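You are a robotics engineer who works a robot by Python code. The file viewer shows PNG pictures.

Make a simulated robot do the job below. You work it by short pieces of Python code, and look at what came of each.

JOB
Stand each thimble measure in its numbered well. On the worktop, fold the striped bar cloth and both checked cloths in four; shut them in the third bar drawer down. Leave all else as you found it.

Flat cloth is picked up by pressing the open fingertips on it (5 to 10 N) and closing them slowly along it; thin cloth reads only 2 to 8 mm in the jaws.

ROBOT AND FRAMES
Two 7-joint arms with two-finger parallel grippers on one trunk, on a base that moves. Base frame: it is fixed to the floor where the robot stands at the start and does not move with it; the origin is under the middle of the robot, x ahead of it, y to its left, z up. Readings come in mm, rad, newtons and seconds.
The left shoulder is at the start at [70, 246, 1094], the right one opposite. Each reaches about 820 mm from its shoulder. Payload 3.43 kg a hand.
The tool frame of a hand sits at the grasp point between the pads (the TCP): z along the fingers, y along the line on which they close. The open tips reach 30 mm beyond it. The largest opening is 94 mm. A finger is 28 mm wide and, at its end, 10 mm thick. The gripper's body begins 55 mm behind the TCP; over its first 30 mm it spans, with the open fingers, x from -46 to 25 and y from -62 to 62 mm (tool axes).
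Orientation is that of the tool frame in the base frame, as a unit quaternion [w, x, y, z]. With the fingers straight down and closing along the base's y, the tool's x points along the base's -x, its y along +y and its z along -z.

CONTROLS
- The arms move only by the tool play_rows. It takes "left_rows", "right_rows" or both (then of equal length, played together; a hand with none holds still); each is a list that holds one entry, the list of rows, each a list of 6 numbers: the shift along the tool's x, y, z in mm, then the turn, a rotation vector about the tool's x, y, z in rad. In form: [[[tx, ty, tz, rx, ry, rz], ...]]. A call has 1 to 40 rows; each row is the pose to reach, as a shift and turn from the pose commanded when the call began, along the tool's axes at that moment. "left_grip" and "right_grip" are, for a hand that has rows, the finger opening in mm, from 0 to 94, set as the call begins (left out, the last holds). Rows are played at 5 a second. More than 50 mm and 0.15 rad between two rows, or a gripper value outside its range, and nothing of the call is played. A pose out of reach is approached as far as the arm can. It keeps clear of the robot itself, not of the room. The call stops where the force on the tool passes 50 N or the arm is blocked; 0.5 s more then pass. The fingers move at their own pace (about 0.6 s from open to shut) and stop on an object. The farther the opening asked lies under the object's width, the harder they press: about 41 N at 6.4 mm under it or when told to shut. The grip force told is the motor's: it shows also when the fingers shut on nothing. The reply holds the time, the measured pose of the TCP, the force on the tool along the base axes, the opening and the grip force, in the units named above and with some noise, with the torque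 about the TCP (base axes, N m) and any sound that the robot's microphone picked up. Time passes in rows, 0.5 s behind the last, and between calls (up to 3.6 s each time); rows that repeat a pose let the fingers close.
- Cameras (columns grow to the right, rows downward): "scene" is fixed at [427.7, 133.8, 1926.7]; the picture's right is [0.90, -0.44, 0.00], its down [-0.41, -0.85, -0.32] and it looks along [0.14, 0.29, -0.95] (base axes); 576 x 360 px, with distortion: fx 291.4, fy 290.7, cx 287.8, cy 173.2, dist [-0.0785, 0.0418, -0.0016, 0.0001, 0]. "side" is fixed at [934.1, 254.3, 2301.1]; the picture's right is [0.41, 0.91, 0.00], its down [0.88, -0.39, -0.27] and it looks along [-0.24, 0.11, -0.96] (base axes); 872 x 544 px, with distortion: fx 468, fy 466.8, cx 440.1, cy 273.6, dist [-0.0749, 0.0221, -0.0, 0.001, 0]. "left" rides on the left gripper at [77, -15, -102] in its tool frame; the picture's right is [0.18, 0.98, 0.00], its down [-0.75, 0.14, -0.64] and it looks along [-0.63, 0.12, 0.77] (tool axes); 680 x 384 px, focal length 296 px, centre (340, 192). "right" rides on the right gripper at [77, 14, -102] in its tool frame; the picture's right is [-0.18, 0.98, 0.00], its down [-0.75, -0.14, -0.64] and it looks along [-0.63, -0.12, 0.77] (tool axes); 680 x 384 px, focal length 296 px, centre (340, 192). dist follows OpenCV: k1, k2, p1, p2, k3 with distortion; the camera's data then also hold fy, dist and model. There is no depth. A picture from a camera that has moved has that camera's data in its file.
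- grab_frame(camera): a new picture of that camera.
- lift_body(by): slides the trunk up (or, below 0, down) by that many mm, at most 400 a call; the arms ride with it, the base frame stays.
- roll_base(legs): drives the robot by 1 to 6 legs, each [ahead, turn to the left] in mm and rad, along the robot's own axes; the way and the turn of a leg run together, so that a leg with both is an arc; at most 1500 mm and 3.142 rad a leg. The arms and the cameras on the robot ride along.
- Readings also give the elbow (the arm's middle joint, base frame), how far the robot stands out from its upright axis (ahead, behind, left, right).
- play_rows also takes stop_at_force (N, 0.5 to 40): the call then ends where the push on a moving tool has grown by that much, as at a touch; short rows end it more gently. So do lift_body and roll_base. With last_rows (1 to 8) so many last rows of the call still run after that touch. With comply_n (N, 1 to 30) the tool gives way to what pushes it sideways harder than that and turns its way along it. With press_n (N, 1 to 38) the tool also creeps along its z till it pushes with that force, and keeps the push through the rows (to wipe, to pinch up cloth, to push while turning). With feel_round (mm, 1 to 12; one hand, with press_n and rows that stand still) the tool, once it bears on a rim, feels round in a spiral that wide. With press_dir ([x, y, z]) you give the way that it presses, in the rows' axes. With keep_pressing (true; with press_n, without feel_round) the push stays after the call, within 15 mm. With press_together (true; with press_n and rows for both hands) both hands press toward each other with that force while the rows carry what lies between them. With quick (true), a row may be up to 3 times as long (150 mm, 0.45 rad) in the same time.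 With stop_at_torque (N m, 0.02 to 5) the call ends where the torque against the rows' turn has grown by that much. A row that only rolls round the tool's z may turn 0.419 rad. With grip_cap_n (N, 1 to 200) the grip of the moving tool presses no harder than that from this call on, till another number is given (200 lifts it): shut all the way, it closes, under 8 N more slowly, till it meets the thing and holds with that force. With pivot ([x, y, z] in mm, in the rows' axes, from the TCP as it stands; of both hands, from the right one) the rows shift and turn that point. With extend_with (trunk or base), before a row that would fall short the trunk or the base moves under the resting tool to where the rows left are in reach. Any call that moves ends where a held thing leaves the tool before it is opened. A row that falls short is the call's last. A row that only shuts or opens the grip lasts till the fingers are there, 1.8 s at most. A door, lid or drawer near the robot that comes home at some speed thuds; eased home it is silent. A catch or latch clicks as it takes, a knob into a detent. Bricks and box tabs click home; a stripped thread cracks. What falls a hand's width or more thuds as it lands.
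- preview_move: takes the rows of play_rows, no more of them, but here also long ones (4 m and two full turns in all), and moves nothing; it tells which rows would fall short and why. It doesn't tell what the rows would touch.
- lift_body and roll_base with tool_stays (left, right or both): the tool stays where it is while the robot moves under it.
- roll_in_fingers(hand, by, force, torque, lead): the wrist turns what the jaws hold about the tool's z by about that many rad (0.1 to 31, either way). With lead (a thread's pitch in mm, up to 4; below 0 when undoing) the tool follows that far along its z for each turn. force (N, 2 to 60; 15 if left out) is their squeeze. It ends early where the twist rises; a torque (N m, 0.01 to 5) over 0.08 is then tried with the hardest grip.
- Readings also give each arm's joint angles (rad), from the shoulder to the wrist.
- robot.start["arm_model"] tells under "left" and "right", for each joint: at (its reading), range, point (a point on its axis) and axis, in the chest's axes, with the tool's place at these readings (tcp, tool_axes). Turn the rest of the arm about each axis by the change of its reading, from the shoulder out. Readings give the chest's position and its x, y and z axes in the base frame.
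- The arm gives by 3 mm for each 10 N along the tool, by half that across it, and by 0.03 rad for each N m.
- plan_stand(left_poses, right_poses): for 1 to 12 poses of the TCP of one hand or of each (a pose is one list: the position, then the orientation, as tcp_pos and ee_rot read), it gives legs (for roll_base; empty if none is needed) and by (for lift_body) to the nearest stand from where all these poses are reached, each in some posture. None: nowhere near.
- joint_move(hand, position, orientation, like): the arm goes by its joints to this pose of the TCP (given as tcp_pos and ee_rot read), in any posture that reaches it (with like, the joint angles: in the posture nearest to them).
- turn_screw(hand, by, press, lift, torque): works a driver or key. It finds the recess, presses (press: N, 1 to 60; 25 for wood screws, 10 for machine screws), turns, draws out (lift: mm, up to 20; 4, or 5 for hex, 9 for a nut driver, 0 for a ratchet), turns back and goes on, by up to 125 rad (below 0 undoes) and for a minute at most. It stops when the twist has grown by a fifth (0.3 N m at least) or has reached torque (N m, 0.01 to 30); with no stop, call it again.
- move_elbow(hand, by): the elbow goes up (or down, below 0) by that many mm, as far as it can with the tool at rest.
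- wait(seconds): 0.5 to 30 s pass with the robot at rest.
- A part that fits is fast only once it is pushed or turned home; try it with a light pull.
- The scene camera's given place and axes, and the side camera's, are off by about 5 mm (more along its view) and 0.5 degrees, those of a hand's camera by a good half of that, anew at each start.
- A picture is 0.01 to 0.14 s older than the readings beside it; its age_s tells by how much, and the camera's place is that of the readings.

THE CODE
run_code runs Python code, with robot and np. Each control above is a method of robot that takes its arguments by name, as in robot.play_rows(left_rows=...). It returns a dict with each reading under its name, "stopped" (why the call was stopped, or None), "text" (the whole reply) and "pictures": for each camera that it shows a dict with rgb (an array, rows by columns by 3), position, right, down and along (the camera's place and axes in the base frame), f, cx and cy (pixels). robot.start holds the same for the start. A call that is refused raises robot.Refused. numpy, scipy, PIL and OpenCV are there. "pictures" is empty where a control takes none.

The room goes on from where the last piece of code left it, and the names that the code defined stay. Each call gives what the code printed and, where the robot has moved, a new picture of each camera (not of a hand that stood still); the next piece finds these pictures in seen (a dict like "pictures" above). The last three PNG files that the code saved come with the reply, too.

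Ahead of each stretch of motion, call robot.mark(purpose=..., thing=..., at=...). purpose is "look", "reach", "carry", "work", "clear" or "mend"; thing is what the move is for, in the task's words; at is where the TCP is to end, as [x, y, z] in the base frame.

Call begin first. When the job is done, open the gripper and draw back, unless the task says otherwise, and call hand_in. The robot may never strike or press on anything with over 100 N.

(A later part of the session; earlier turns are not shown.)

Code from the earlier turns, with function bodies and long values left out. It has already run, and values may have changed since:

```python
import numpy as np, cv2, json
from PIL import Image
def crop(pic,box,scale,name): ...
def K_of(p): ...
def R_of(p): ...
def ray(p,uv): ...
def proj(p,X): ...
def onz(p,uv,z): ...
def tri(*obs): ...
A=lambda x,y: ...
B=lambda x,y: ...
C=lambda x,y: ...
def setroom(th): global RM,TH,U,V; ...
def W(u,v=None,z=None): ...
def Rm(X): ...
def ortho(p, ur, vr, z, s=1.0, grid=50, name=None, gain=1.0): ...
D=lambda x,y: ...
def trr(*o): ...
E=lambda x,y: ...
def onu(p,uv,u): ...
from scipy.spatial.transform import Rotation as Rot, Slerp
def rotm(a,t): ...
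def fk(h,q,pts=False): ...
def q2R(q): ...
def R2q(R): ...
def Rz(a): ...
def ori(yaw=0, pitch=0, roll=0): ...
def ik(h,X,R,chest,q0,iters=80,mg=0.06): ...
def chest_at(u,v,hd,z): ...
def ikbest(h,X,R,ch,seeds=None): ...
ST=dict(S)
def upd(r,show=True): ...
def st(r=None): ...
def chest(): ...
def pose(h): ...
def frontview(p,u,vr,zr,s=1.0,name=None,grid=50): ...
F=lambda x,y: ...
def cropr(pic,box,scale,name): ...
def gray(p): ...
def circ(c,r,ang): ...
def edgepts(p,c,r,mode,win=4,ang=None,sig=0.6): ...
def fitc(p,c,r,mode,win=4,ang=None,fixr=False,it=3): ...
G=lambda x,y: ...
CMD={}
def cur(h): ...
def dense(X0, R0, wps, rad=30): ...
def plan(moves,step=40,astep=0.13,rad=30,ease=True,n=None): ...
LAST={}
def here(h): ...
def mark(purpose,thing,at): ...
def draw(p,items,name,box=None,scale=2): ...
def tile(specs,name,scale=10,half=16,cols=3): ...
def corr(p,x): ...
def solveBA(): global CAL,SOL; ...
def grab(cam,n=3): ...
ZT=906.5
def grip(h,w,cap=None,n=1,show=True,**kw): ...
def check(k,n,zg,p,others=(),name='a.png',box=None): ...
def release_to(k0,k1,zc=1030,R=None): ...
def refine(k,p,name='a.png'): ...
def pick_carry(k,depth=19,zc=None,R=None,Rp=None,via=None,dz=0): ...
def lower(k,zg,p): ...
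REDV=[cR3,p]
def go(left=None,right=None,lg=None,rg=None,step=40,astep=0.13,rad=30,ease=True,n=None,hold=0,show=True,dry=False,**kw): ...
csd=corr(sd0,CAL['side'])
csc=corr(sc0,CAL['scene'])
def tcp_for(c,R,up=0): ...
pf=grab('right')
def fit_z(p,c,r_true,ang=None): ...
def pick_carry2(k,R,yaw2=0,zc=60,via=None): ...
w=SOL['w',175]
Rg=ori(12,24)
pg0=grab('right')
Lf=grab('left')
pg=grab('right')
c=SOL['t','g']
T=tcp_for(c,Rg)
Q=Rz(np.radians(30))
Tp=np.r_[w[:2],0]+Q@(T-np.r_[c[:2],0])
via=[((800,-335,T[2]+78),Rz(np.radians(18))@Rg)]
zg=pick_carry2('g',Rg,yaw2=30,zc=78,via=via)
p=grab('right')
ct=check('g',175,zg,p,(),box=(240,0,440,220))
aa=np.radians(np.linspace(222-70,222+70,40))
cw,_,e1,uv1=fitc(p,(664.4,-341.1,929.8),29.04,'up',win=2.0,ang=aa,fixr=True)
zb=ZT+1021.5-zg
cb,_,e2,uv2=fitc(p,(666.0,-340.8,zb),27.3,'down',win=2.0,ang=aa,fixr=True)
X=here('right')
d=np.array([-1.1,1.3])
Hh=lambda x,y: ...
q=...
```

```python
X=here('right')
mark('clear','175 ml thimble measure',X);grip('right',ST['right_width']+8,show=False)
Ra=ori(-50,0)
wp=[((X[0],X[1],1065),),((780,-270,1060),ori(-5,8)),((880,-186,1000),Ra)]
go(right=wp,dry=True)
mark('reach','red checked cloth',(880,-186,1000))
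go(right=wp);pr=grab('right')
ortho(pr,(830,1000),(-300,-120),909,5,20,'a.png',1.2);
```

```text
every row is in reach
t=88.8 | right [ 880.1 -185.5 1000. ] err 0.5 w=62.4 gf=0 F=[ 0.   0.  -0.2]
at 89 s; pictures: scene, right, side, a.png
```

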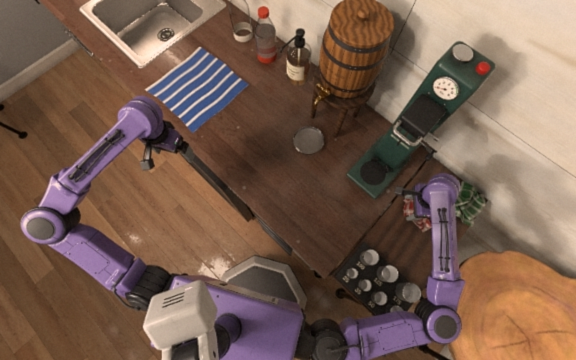

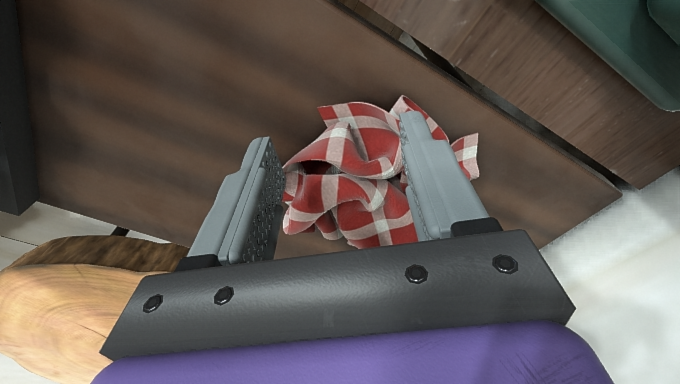

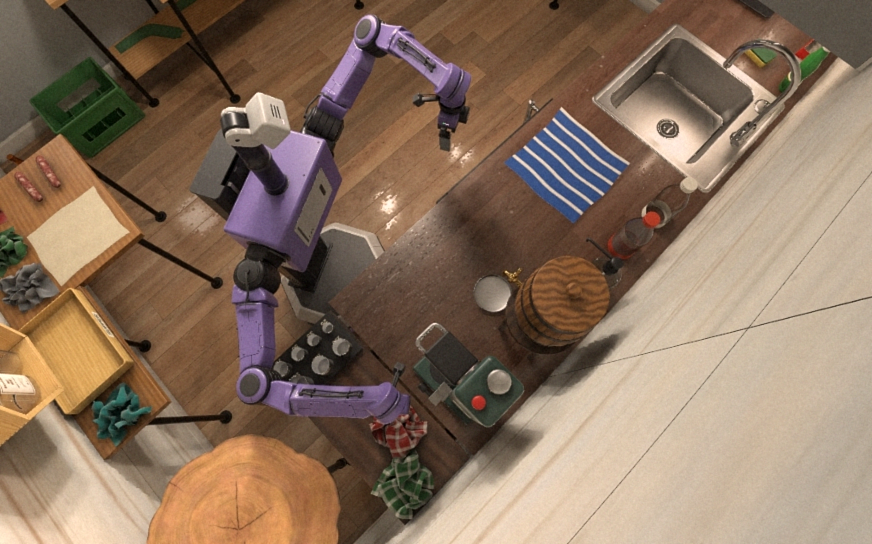

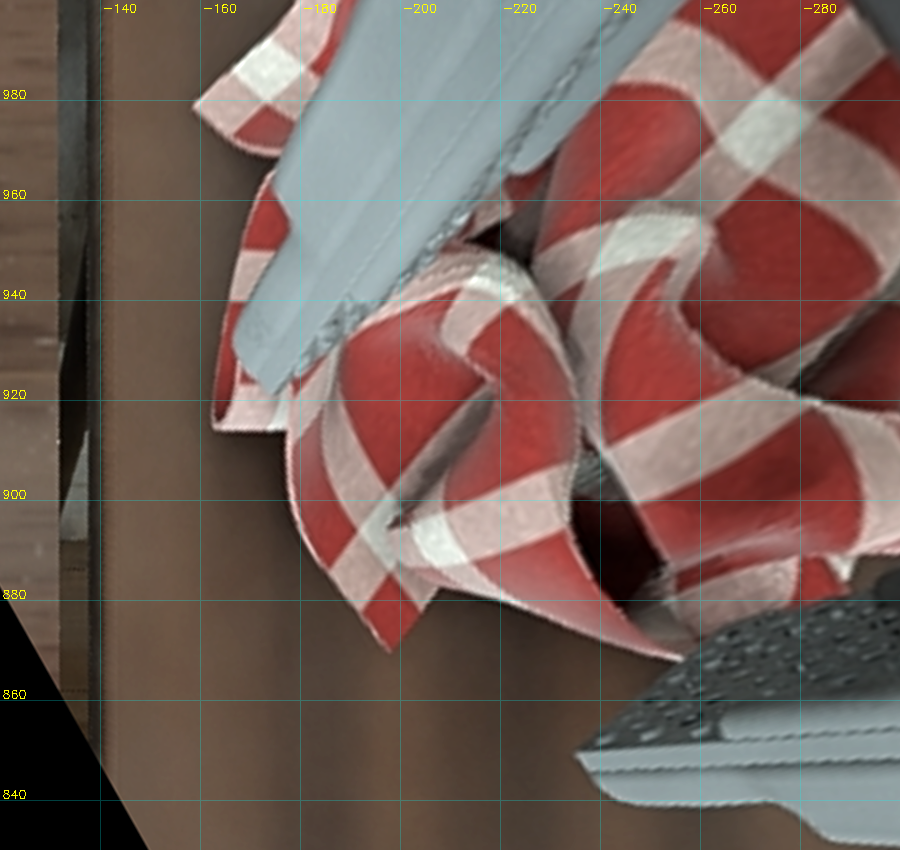

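```python
def press(hs,n=6,rows=3,g=None,cap=None,show=True):
    a={}
    for h in hs:
        a[h+'_rows']=[[[0,0,0,0,0,0]]*rows]
        if g is not None:a[h+'_grip']=g
    if cap is not None:a['grip_cap_n']=cap
    C0={h:cur(h) for h in hs}
    r=robot.play_rows(press_n=n,**a);upd(r,False);LAST.update(r.get('pictures',{}))
    for h in hs:
        Xe,Re=C0[h];Xm=np.array(r[h+'_tcp_pos']);CMD[h]=(Xe+Re[:,2]*((Xm-Xe)@Re[:,2]),Re)
        if show:print('press',h,'t=%.1f'%r['clock'],r['stopped'],Rm(Xm),'w',r[h+'_width'],'gf',r[h+'_gripper_force'],'F',Rm(r[h+'_force']))
    return r
mark('reach','red checked cloth',(885.5,-186.3,938))
go(right=[((885.5,-186.3,944),ori(-52))],rg=30,step=22)
press(['right'],6,4)
pa=grab('right',1)
r=press(['right'],6,6,g=0,cap=25)
crop(pa,(240,60,440,240),4,'a.png');crop(grab('right',2),(240,60,440,240),4,'b.png')
```

```text
t=90.2 | right [ 885.6 -185.9  944.2] err 0.5 w=31.7 gf=0 F=[0.1 0.2 0.5] 
press right t=91.3 None [ 885.3 -186.1  941.6] w 29.4 gf 0.8 F [ 0.5 -1.2  6.6]
press right t=93.8 None [ 885.2 -185.8  941.5] w 1.9 gf 24.6 F [-0.6  0.   5.7]
at 94 s; pictures: scene, right, side, a.png, b.png
```

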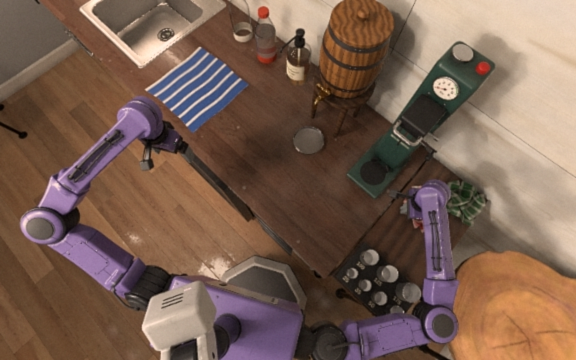

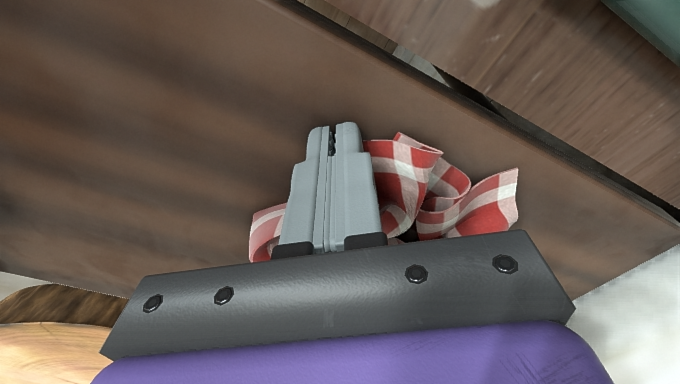

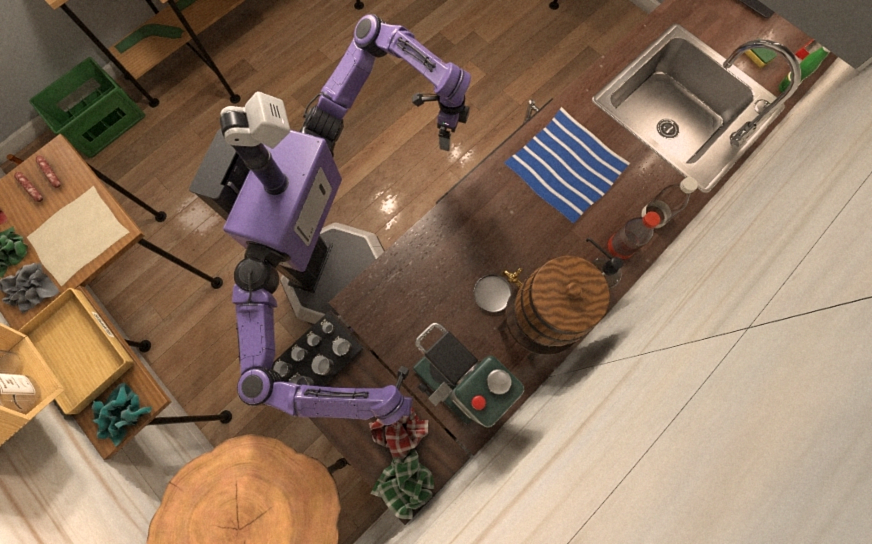

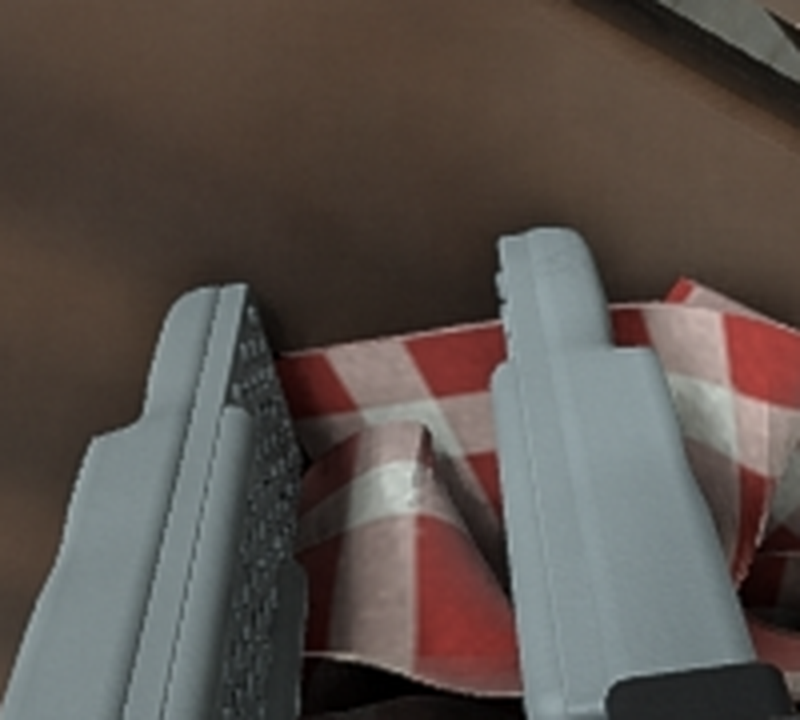

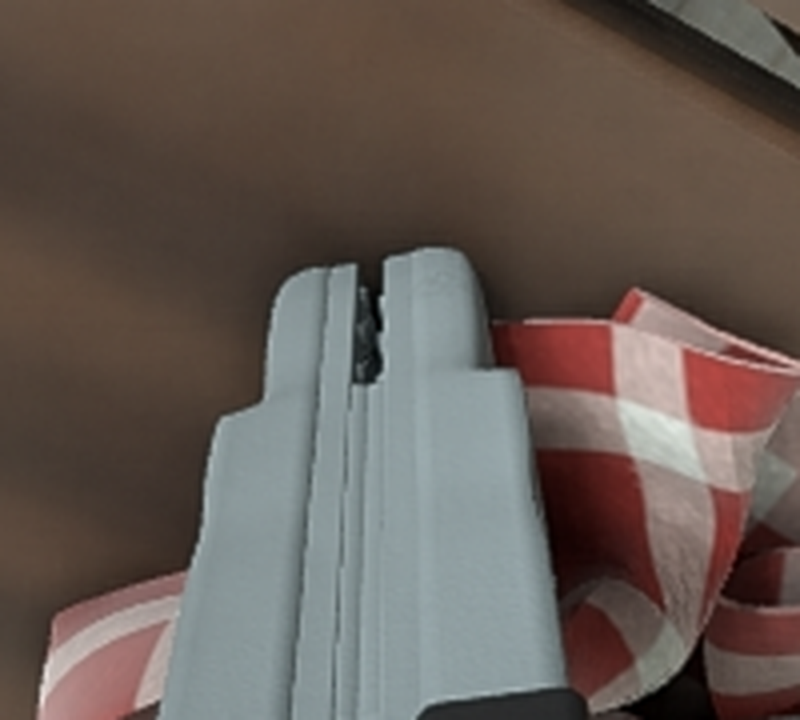

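```python
wp=[((870,-195,1030),),((800,-210,1180),ori(-25,10)),((770,-190,1340),ori(0,35))]
go(right=wp,dry=True)
mark('carry','red checked cloth',(770,-190,1340))
go(right=wp,step=32,rad=60);
```

```text
every row is in reach
t=97.4 | right [ 769.7 -189.7 1337.4] err 2.6 w=1.9 gf=25 F=[0.5 2.7 0. ]
at 97 s; pictures: scene, right, side
```

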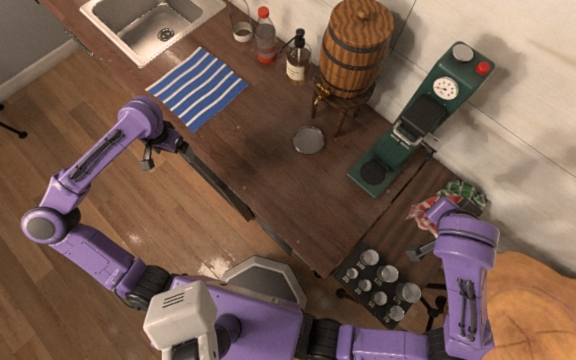

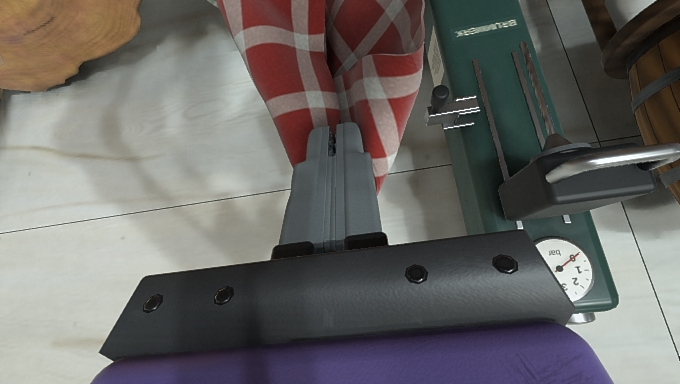

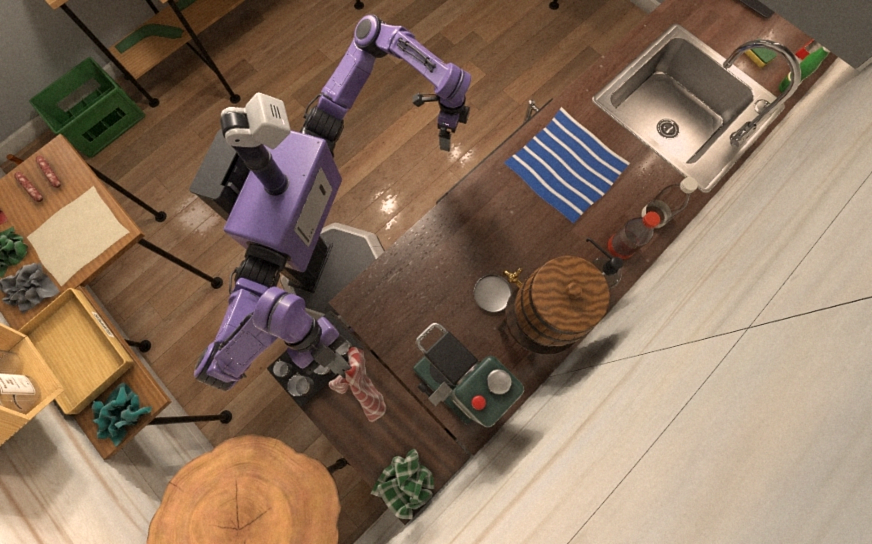

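```python
s=grab('side',5);k=grab('scene',5);pr=grab('right',2)
crop(s,(300,310,420,440),8,'a.png');crop(k,(380,170,500,270),8,'b.png');cropr(pr,(180,0,480,260),3.5,'c.png')
```

```text
at 101 s; pictures: a.png, b.png, c.png
```

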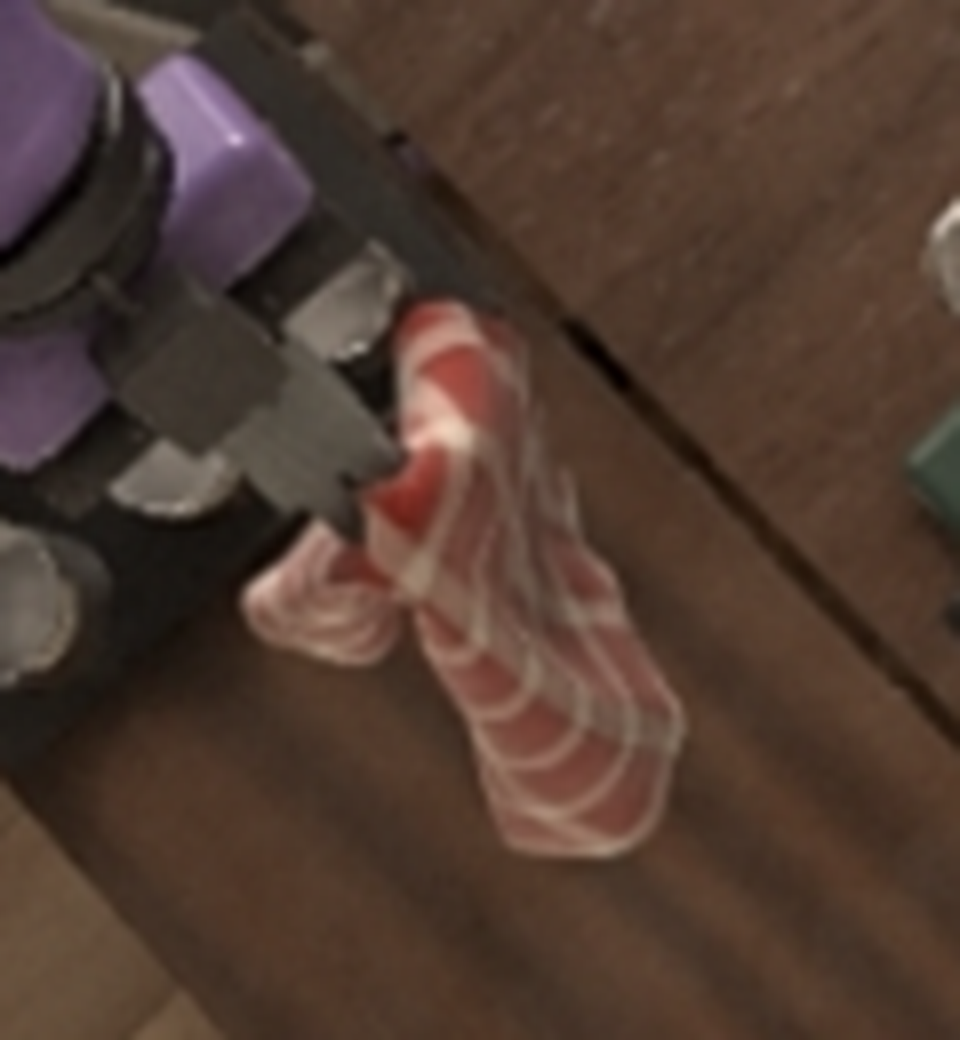

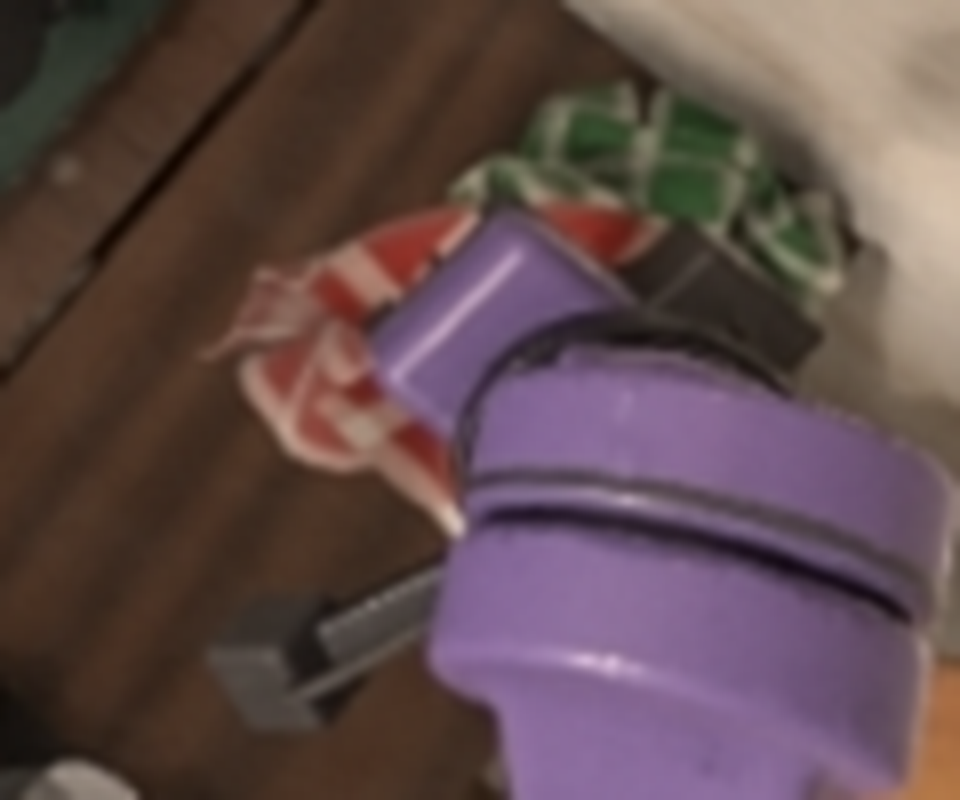

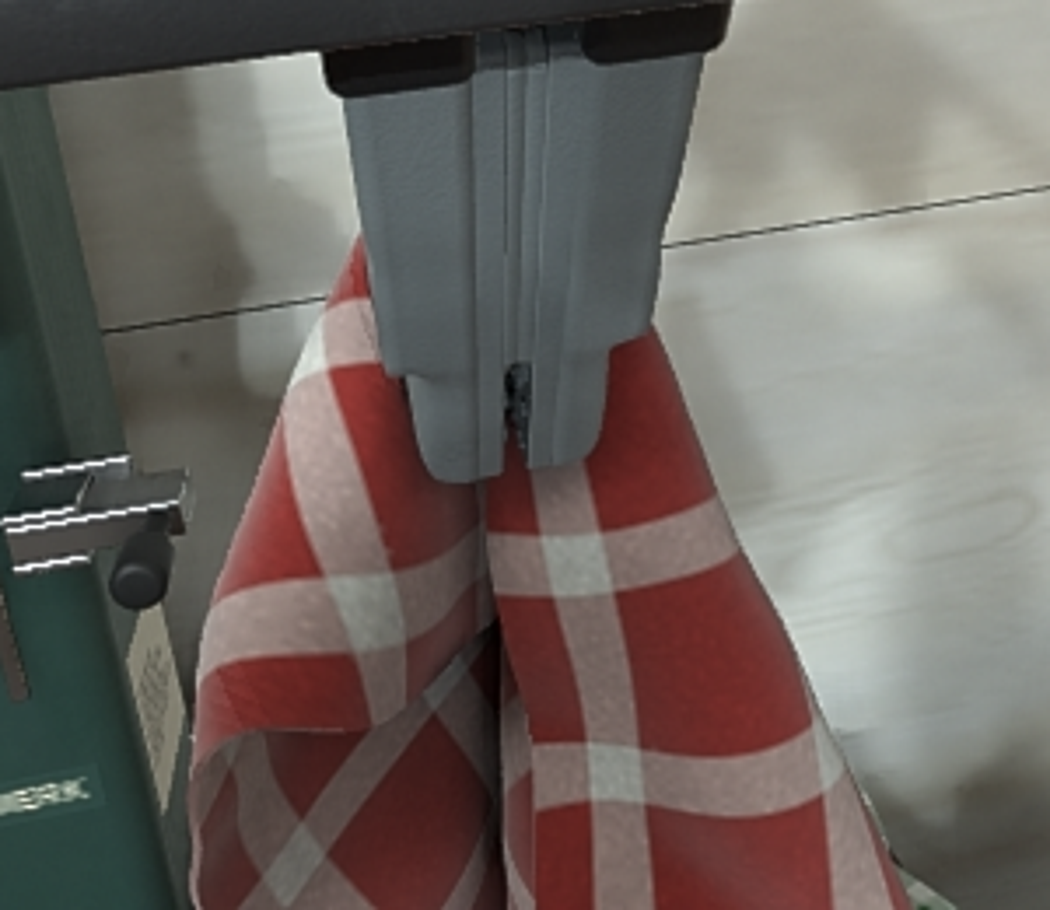

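```python
wp=[((705,-130,1350),ori(35,35)),((665,-60,1335),ori(70,35)),((655,60,1170),ori(85,30)),((650,240,985),ori(90,22)),((650,300,948),ori(90,20))]
go(right=wp,dry=True)
for w_ in wp:
    q,e,P=ik('right',W(w_[0]),w_[1],chest(),ST['right_joint angles']);print(round(e,1),q,Rm(P[3]),Rm(P[5]))
```

```text
every row is in reach
0.0 [ 2.59  1.06  1.67  1.64 -0.21 -2.59  1.62] [ 578.7 -390.  1236.8] [ 615.8 -192.4 1505.7]
0.0 [ 2.32  1.    1.94  1.66 -0.17 -2.35  1.12] [ 608.8 -363.5 1222.6] [ 627.7 -162.3 1490.7]
0.0 [ 1.91  0.93  1.93  1.97 -0.6  -1.87  0.77] [ 651.9 -325.7 1167.5] [ 646.7  -34.5 1334.6]
0.0 [ 1.58  0.39  1.74  1.63 -1.12 -1.64  0.66] [ 675.9 -160.5 1101.8] [ 650.   169.  1161.2]
0.0 [ 1.52  0.16  1.73  1.35 -1.2  -1.62  0.59] [ 655.2  -97.9 1084. ] [ 650.   235.2 1126.6]
at 101 s; pictures: scene, side
```

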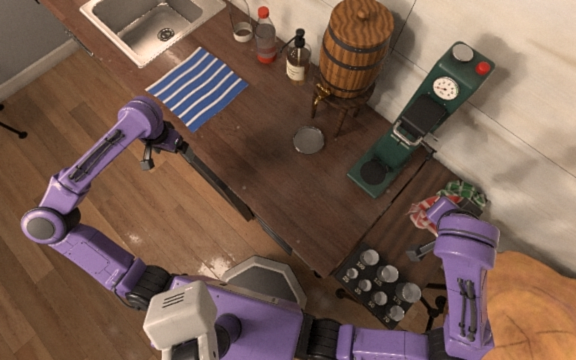

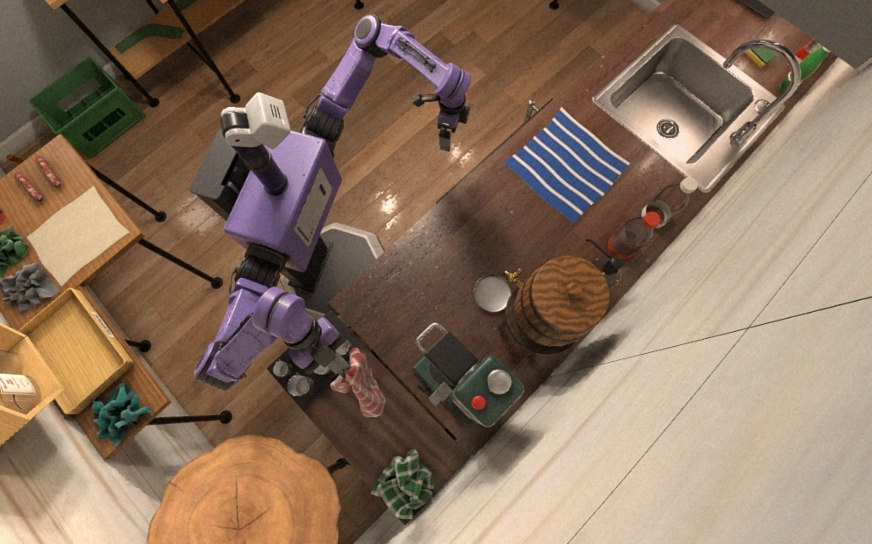

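```python
print(Rm(ST['right_elbow']))
mark('carry','red checked cloth',(650,300,948))
go(right=wp[:3],step=32,rad=50);print(Rm(ST['right_elbow']),ST['right_joint angles'],ST['chest position'])
if ST['right_elbow'][2]>1150:
    go(right=wp[3:],step=28,rad=40);print(Rm(ST['right_elbow']))
```

```text
[ 565.7 -396.4 1246. ]
t=105.1 | right [ 654.1   60.3 1166.8] err 3.3 w=1.6 gf=24 F=[-0.2  0.2 -0.1] 
[ 655.9 -321.3 1157. ] [1.833, 0.923, 2.011, 1.979, -0.618, -1.904, 0.803] [212.0, 41.9, 1093.9]
t=108.3 | right [649.3 299.3 945.5] err 2.7 w=1.6 gf=24 F=[-0.1  0.3  0.4] 
[ 656.1  -99.2 1079. ]
at 108 s; pictures: scene, right, side
```

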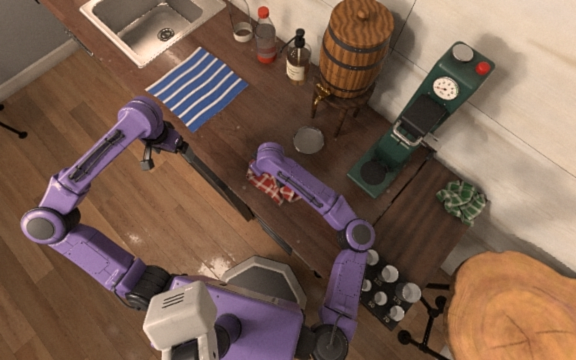

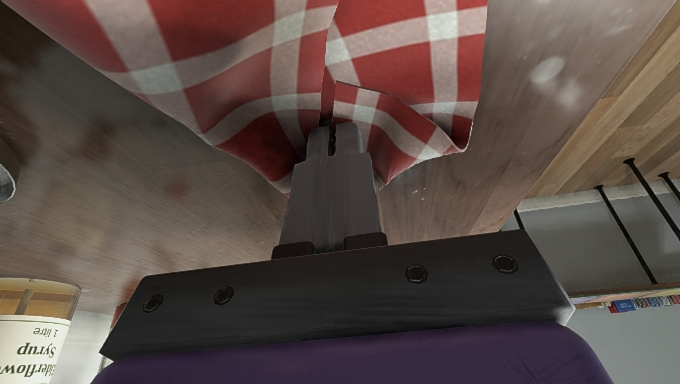

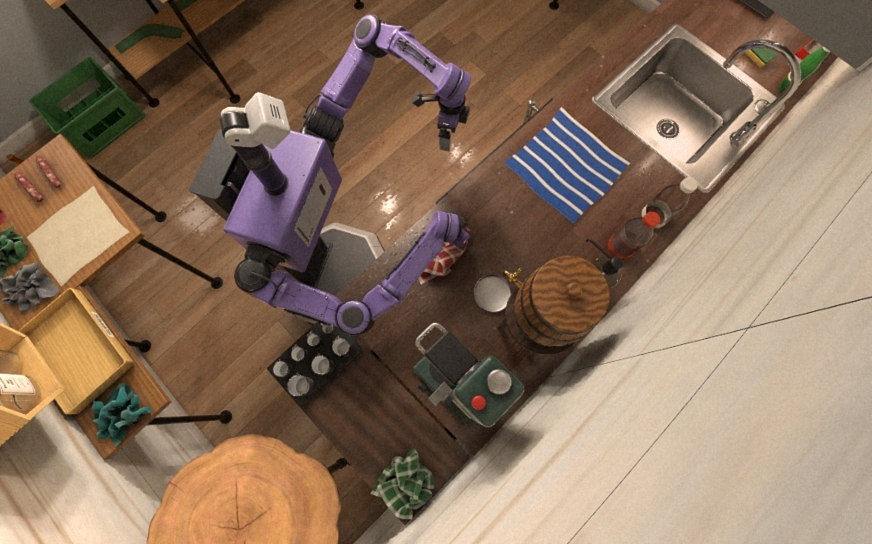

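```python
print(trr((pf,(288.75,148.75)),(pg0,(178.2,122.3))))
X=here('right')
mark('clear','red checked cloth',X);grip('right',30,show=False)
mark('reach','green checked cloth',(900,-340,1080))
wp=[(X+[0,0,80],),((670,100,1130),ori(55,10)),((740,-220,1130),ori(0,5)),((900,-340,1080),ori(-10,5))]
go(right=wp,dry=True)
go(right=wp,rad=80,step=45)
s=grab('side',5);k=grab('scene',5);pg2=grab('right')
Image.fromarray(np.hstack([ortho(q,(500,850),(-50,400),912,1.8,50,None,1.3) for q in (s,k)])).save('a.png')
cropr(pg2,(240,60,480,250),6,'b.png')
```

```text
(array([1018.1, -408.2,  903.8]), [0.3, 0.3])
every row is in reach
t=113.7 | right [ 899.1 -339.6 1077.7] err 2.5 w=29.8 gf=0 F=[ 0.   0.4 -0.3]
at 114 s; pictures: scene, right, side, a.png, b.png
```

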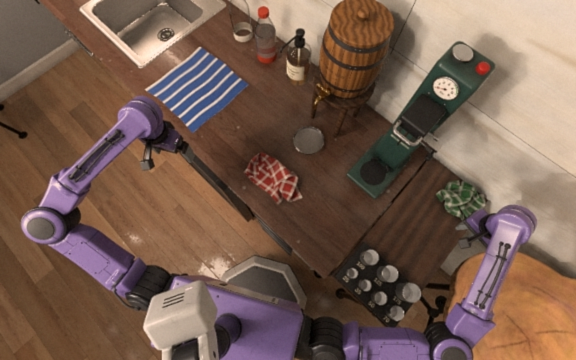

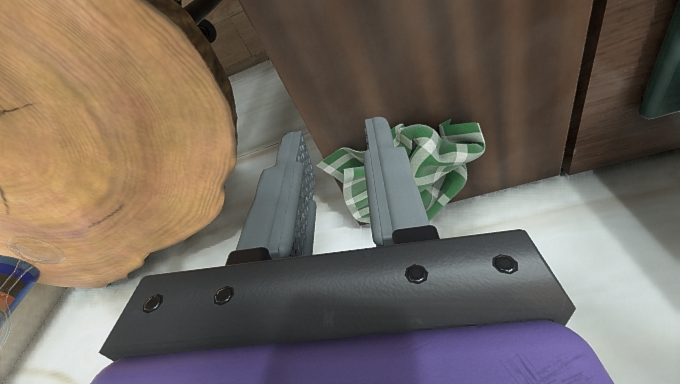

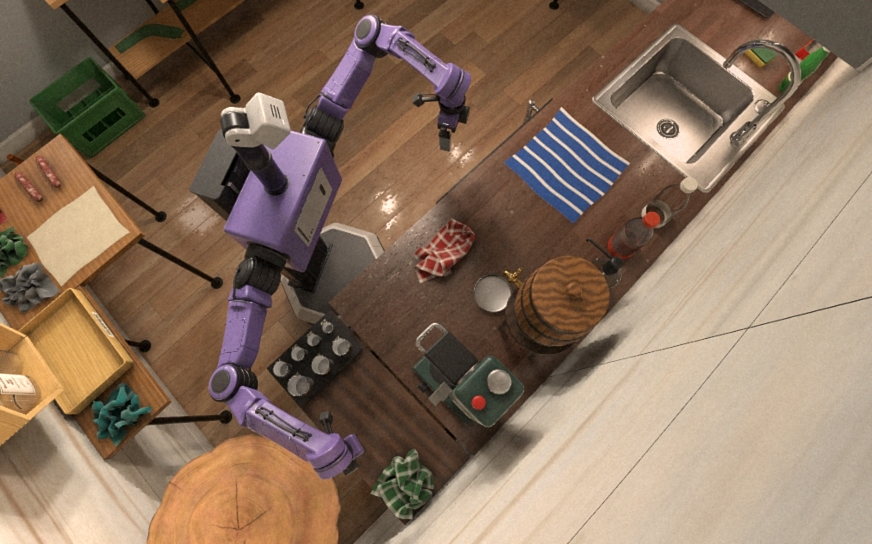

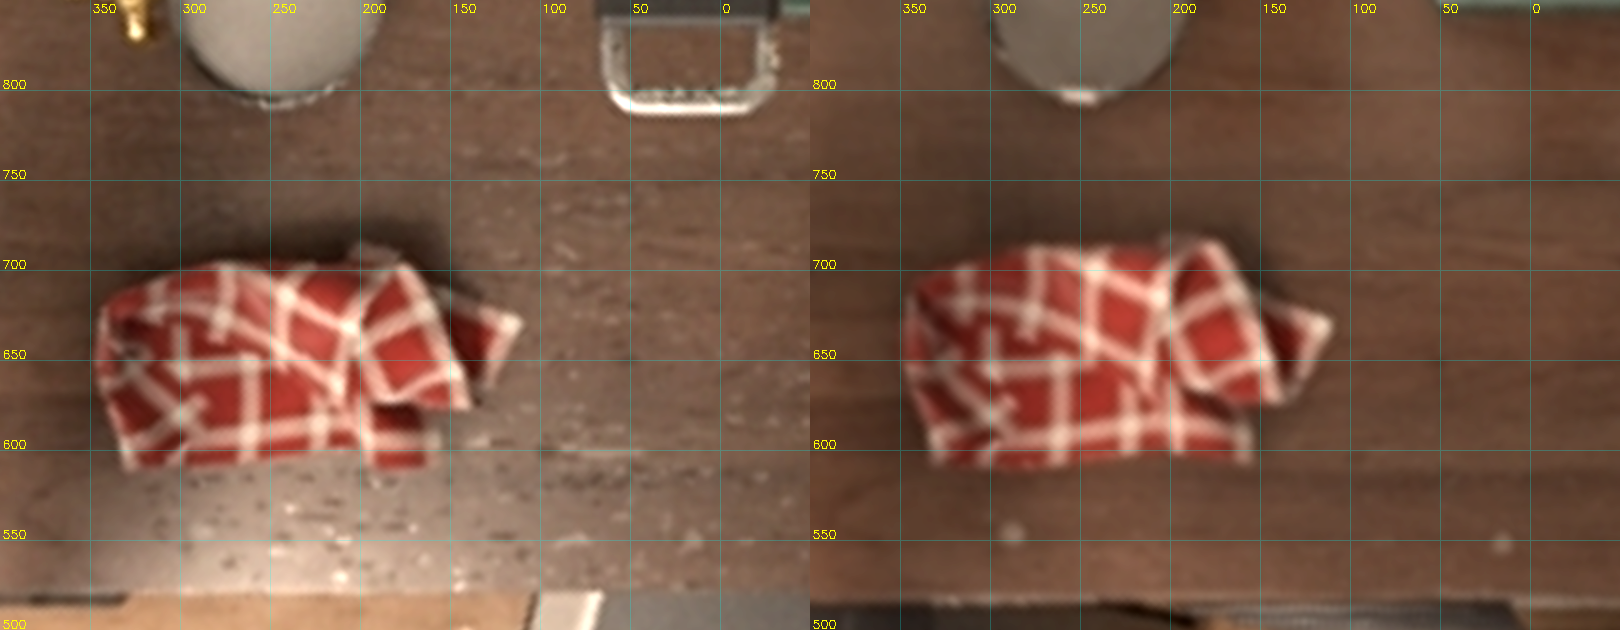

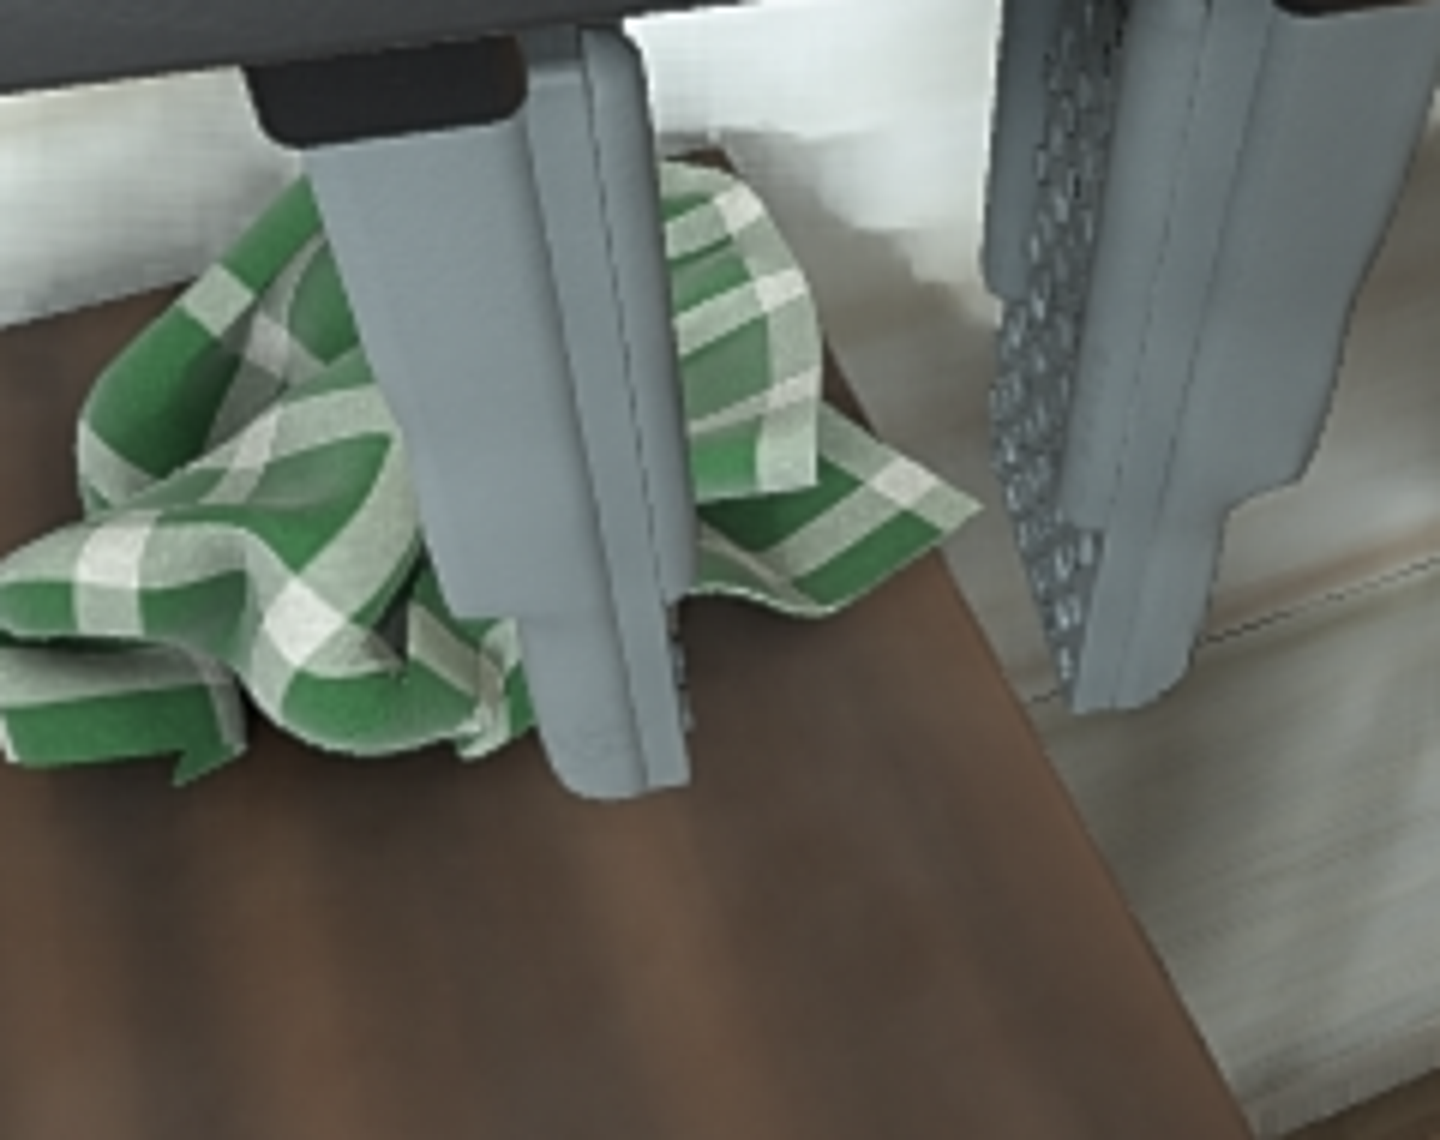

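```python
J=lambda x,y:(480-x/6-.5,250-y/6-.5)
print('corner',trr((pf,(288.75,148.75)),(pg0,(178.2,122.3)),(pg2,J(982,507))))
print('fold tip',trr((pf,(680-1427/4-.5,250-358/4-.5)),(pg0,(440-1408/6-.5,200-380/6-.5)),(pg2,J(815,485))))
print('low',Rm(onz(pg2,J(828,613),908)),Rm(onz(pg0,(440-1395/6-.5,200-513/6-.5),908)))
print('table edge',Rm(onz(pg2,J(940,548),906)),Rm(onz(pg2,J(1100,830),906)))
for hd in (28,38,45,52):
    print(hd,[round(ikbest('right',W(1010,-376,z),ori(18,pt),chest_at(213,-35.5,hd,1094))[1]) for pt in (0,4,8,12) for z in (938,975)])
for pt in (6,10,14):go(right=[((1000,-378,975),ori(18,pt)),((1008,-376,938),)],dry=True)
```

```text
corner (array([1011.2, -405.5,  909.5]), [0.7, 1.2, 1.1])
fold tip (array([1010.2, -373.3,  930.8]), [0.8, 0.2, 0.5])
low [ 998.9 -370.7  908. ] [1001.7 -370.6  908. ]
table edge [1006.6 -395.9  906. ] [ 942.9 -397.3  906. ]
28 [13, 17, 2, 4, 0, 0, 0, 0]
38 [0, 0, 0, 0, 0, 0, 0, 0]
45 [0, 0, 0, 0, 0, 0, 0, 0]
52 [0, 0, 0, 0, 0, 0, 0, 0]
every row is in reach
every row is in reach
every row is in reach
at 114 s; pictures: scene, side
```

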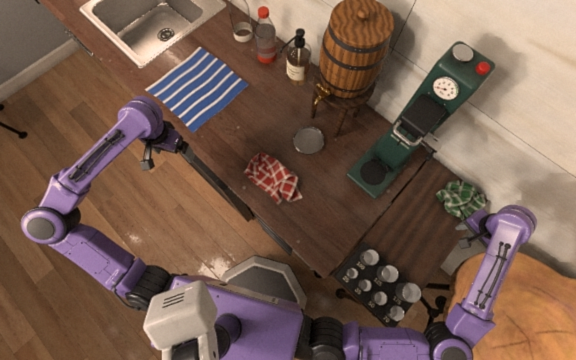

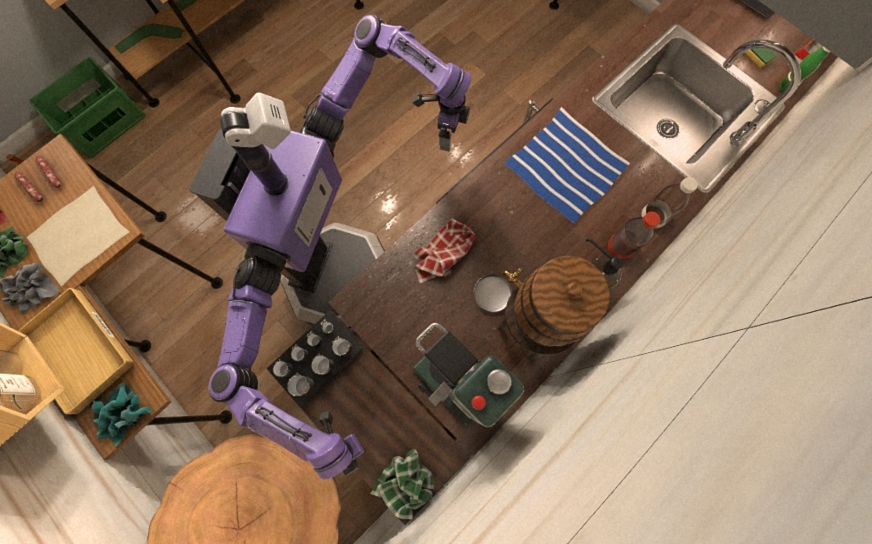

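```python
CMD['right']=(pose('right')[0],CMD['right'][1])
Rq=ori(18,5)
wp=[((978,-386,975),Rq),((982,-385,947),),((1003,-378.3,945.5),)]
go(right=wp,dry=True)
mark('reach','green checked cloth',(1003,-378,940))
go(right=wp,rg=24,rad=12,step=25)
press(['right'],6,4)
pa=grab('right',1)
r=press(['right'],6,4,g=0,cap=25)
crop(pa,(240,60,440,240),4,'a.png');crop(grab('right',2),(240,60,440,240),4,'b.png')
```

```text
every row is in reach
t=116.0 | right [1004.  -378.6  944.9] err 1.2 w=23.7 gf=0 F=[-0.3  0.6 -0.1] 
press right t=117.2 None [1004.  -378.2  942.1] w 23.7 gf 0.2 F [ 0.7 -0.8  7.2]
press right t=118.8 None [1003.5 -378.5  942.1] w 6.4 gf 33.2 F [ 1.4 -0.3  6.8]
at 119 s; pictures: scene, right, side, a.png, b.png
```

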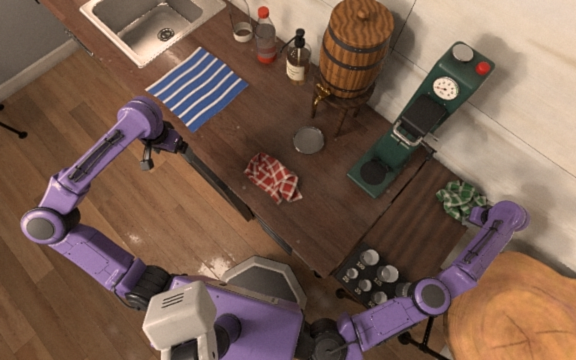

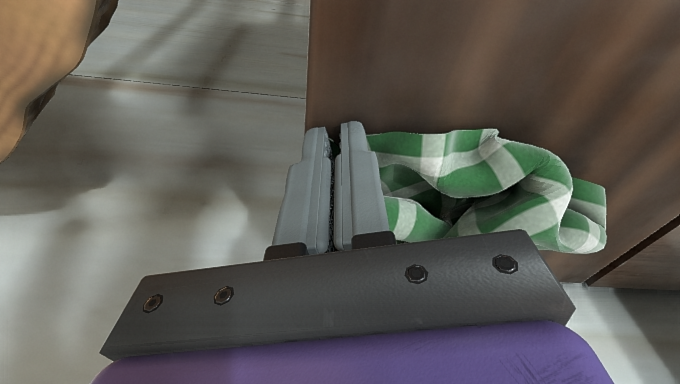

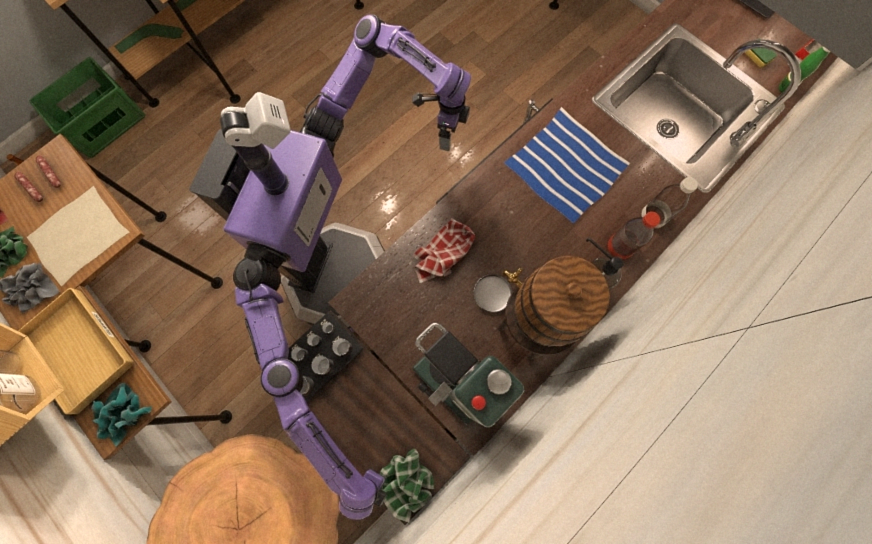

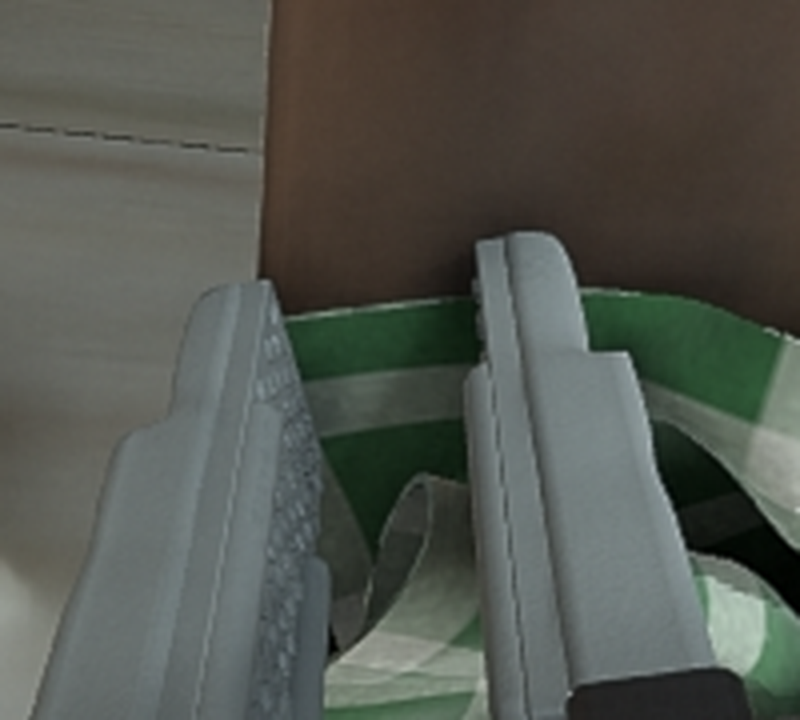

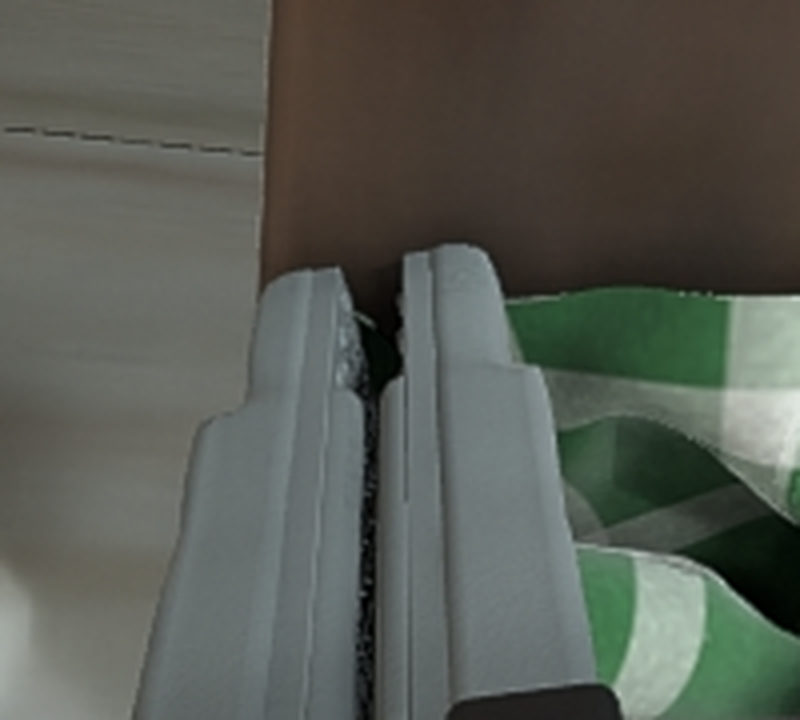

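```python
for q in [(358,5),(553,5),(235,98),(153,102),(161,216),(217,283),(145,345)]:print(q,Rm(onz(csd,q,0)))
print('scene foot',Rm(onz(csc,(22,134),0)),Rm(onz(csc,(1,107),0)))
print('handle top',trr((csd,(420+335/3-.5,20+245/3-.5)),(csc,C(291,473)),(Lf,(531,186))))
print('door corner',trr((csd,(420+396/3-.5,20+236/3-.5)),(csc,C(294,404)),(Lf,(527,221))))
print('door corner',trr((csc,C(294,404)),(Lf,(527,221))))
crop(Lf,(200,0,680,300),3,'a.png')
ortho(csd,(-1100,600),(-300,2000),0,0.6,100,'b.png',1.2);
```

```text
(358, 5) [-1080.6  1202.3     0. ]
(553, 5) [-232.8 2075.1    0. ]
(235, 98) [-1076.4   240.7     0. ]
(153, 102) [-1412.6  -122.9     0. ]
(161, 216) [-769.4 -502.9    0. ]
(217, 283) [-248.  -505.5    0. ]
(145, 345) [-252.3 -971.5    0. ]
scene foot [-233.9 2088.6   -0. ] [-224.9 2416.8    0. ]
handle top (array([442.5, 893.2, 825.5]), [0.8, 1.0, 1.4])
door corner (array([493.2, 942.2, 848.7]), [0.2, 1.9, 1.7])
door corner (array([493.5, 944.6, 846.5]), [1.7, 1.7])
at 119 s; pictures: a.png, b.png
```

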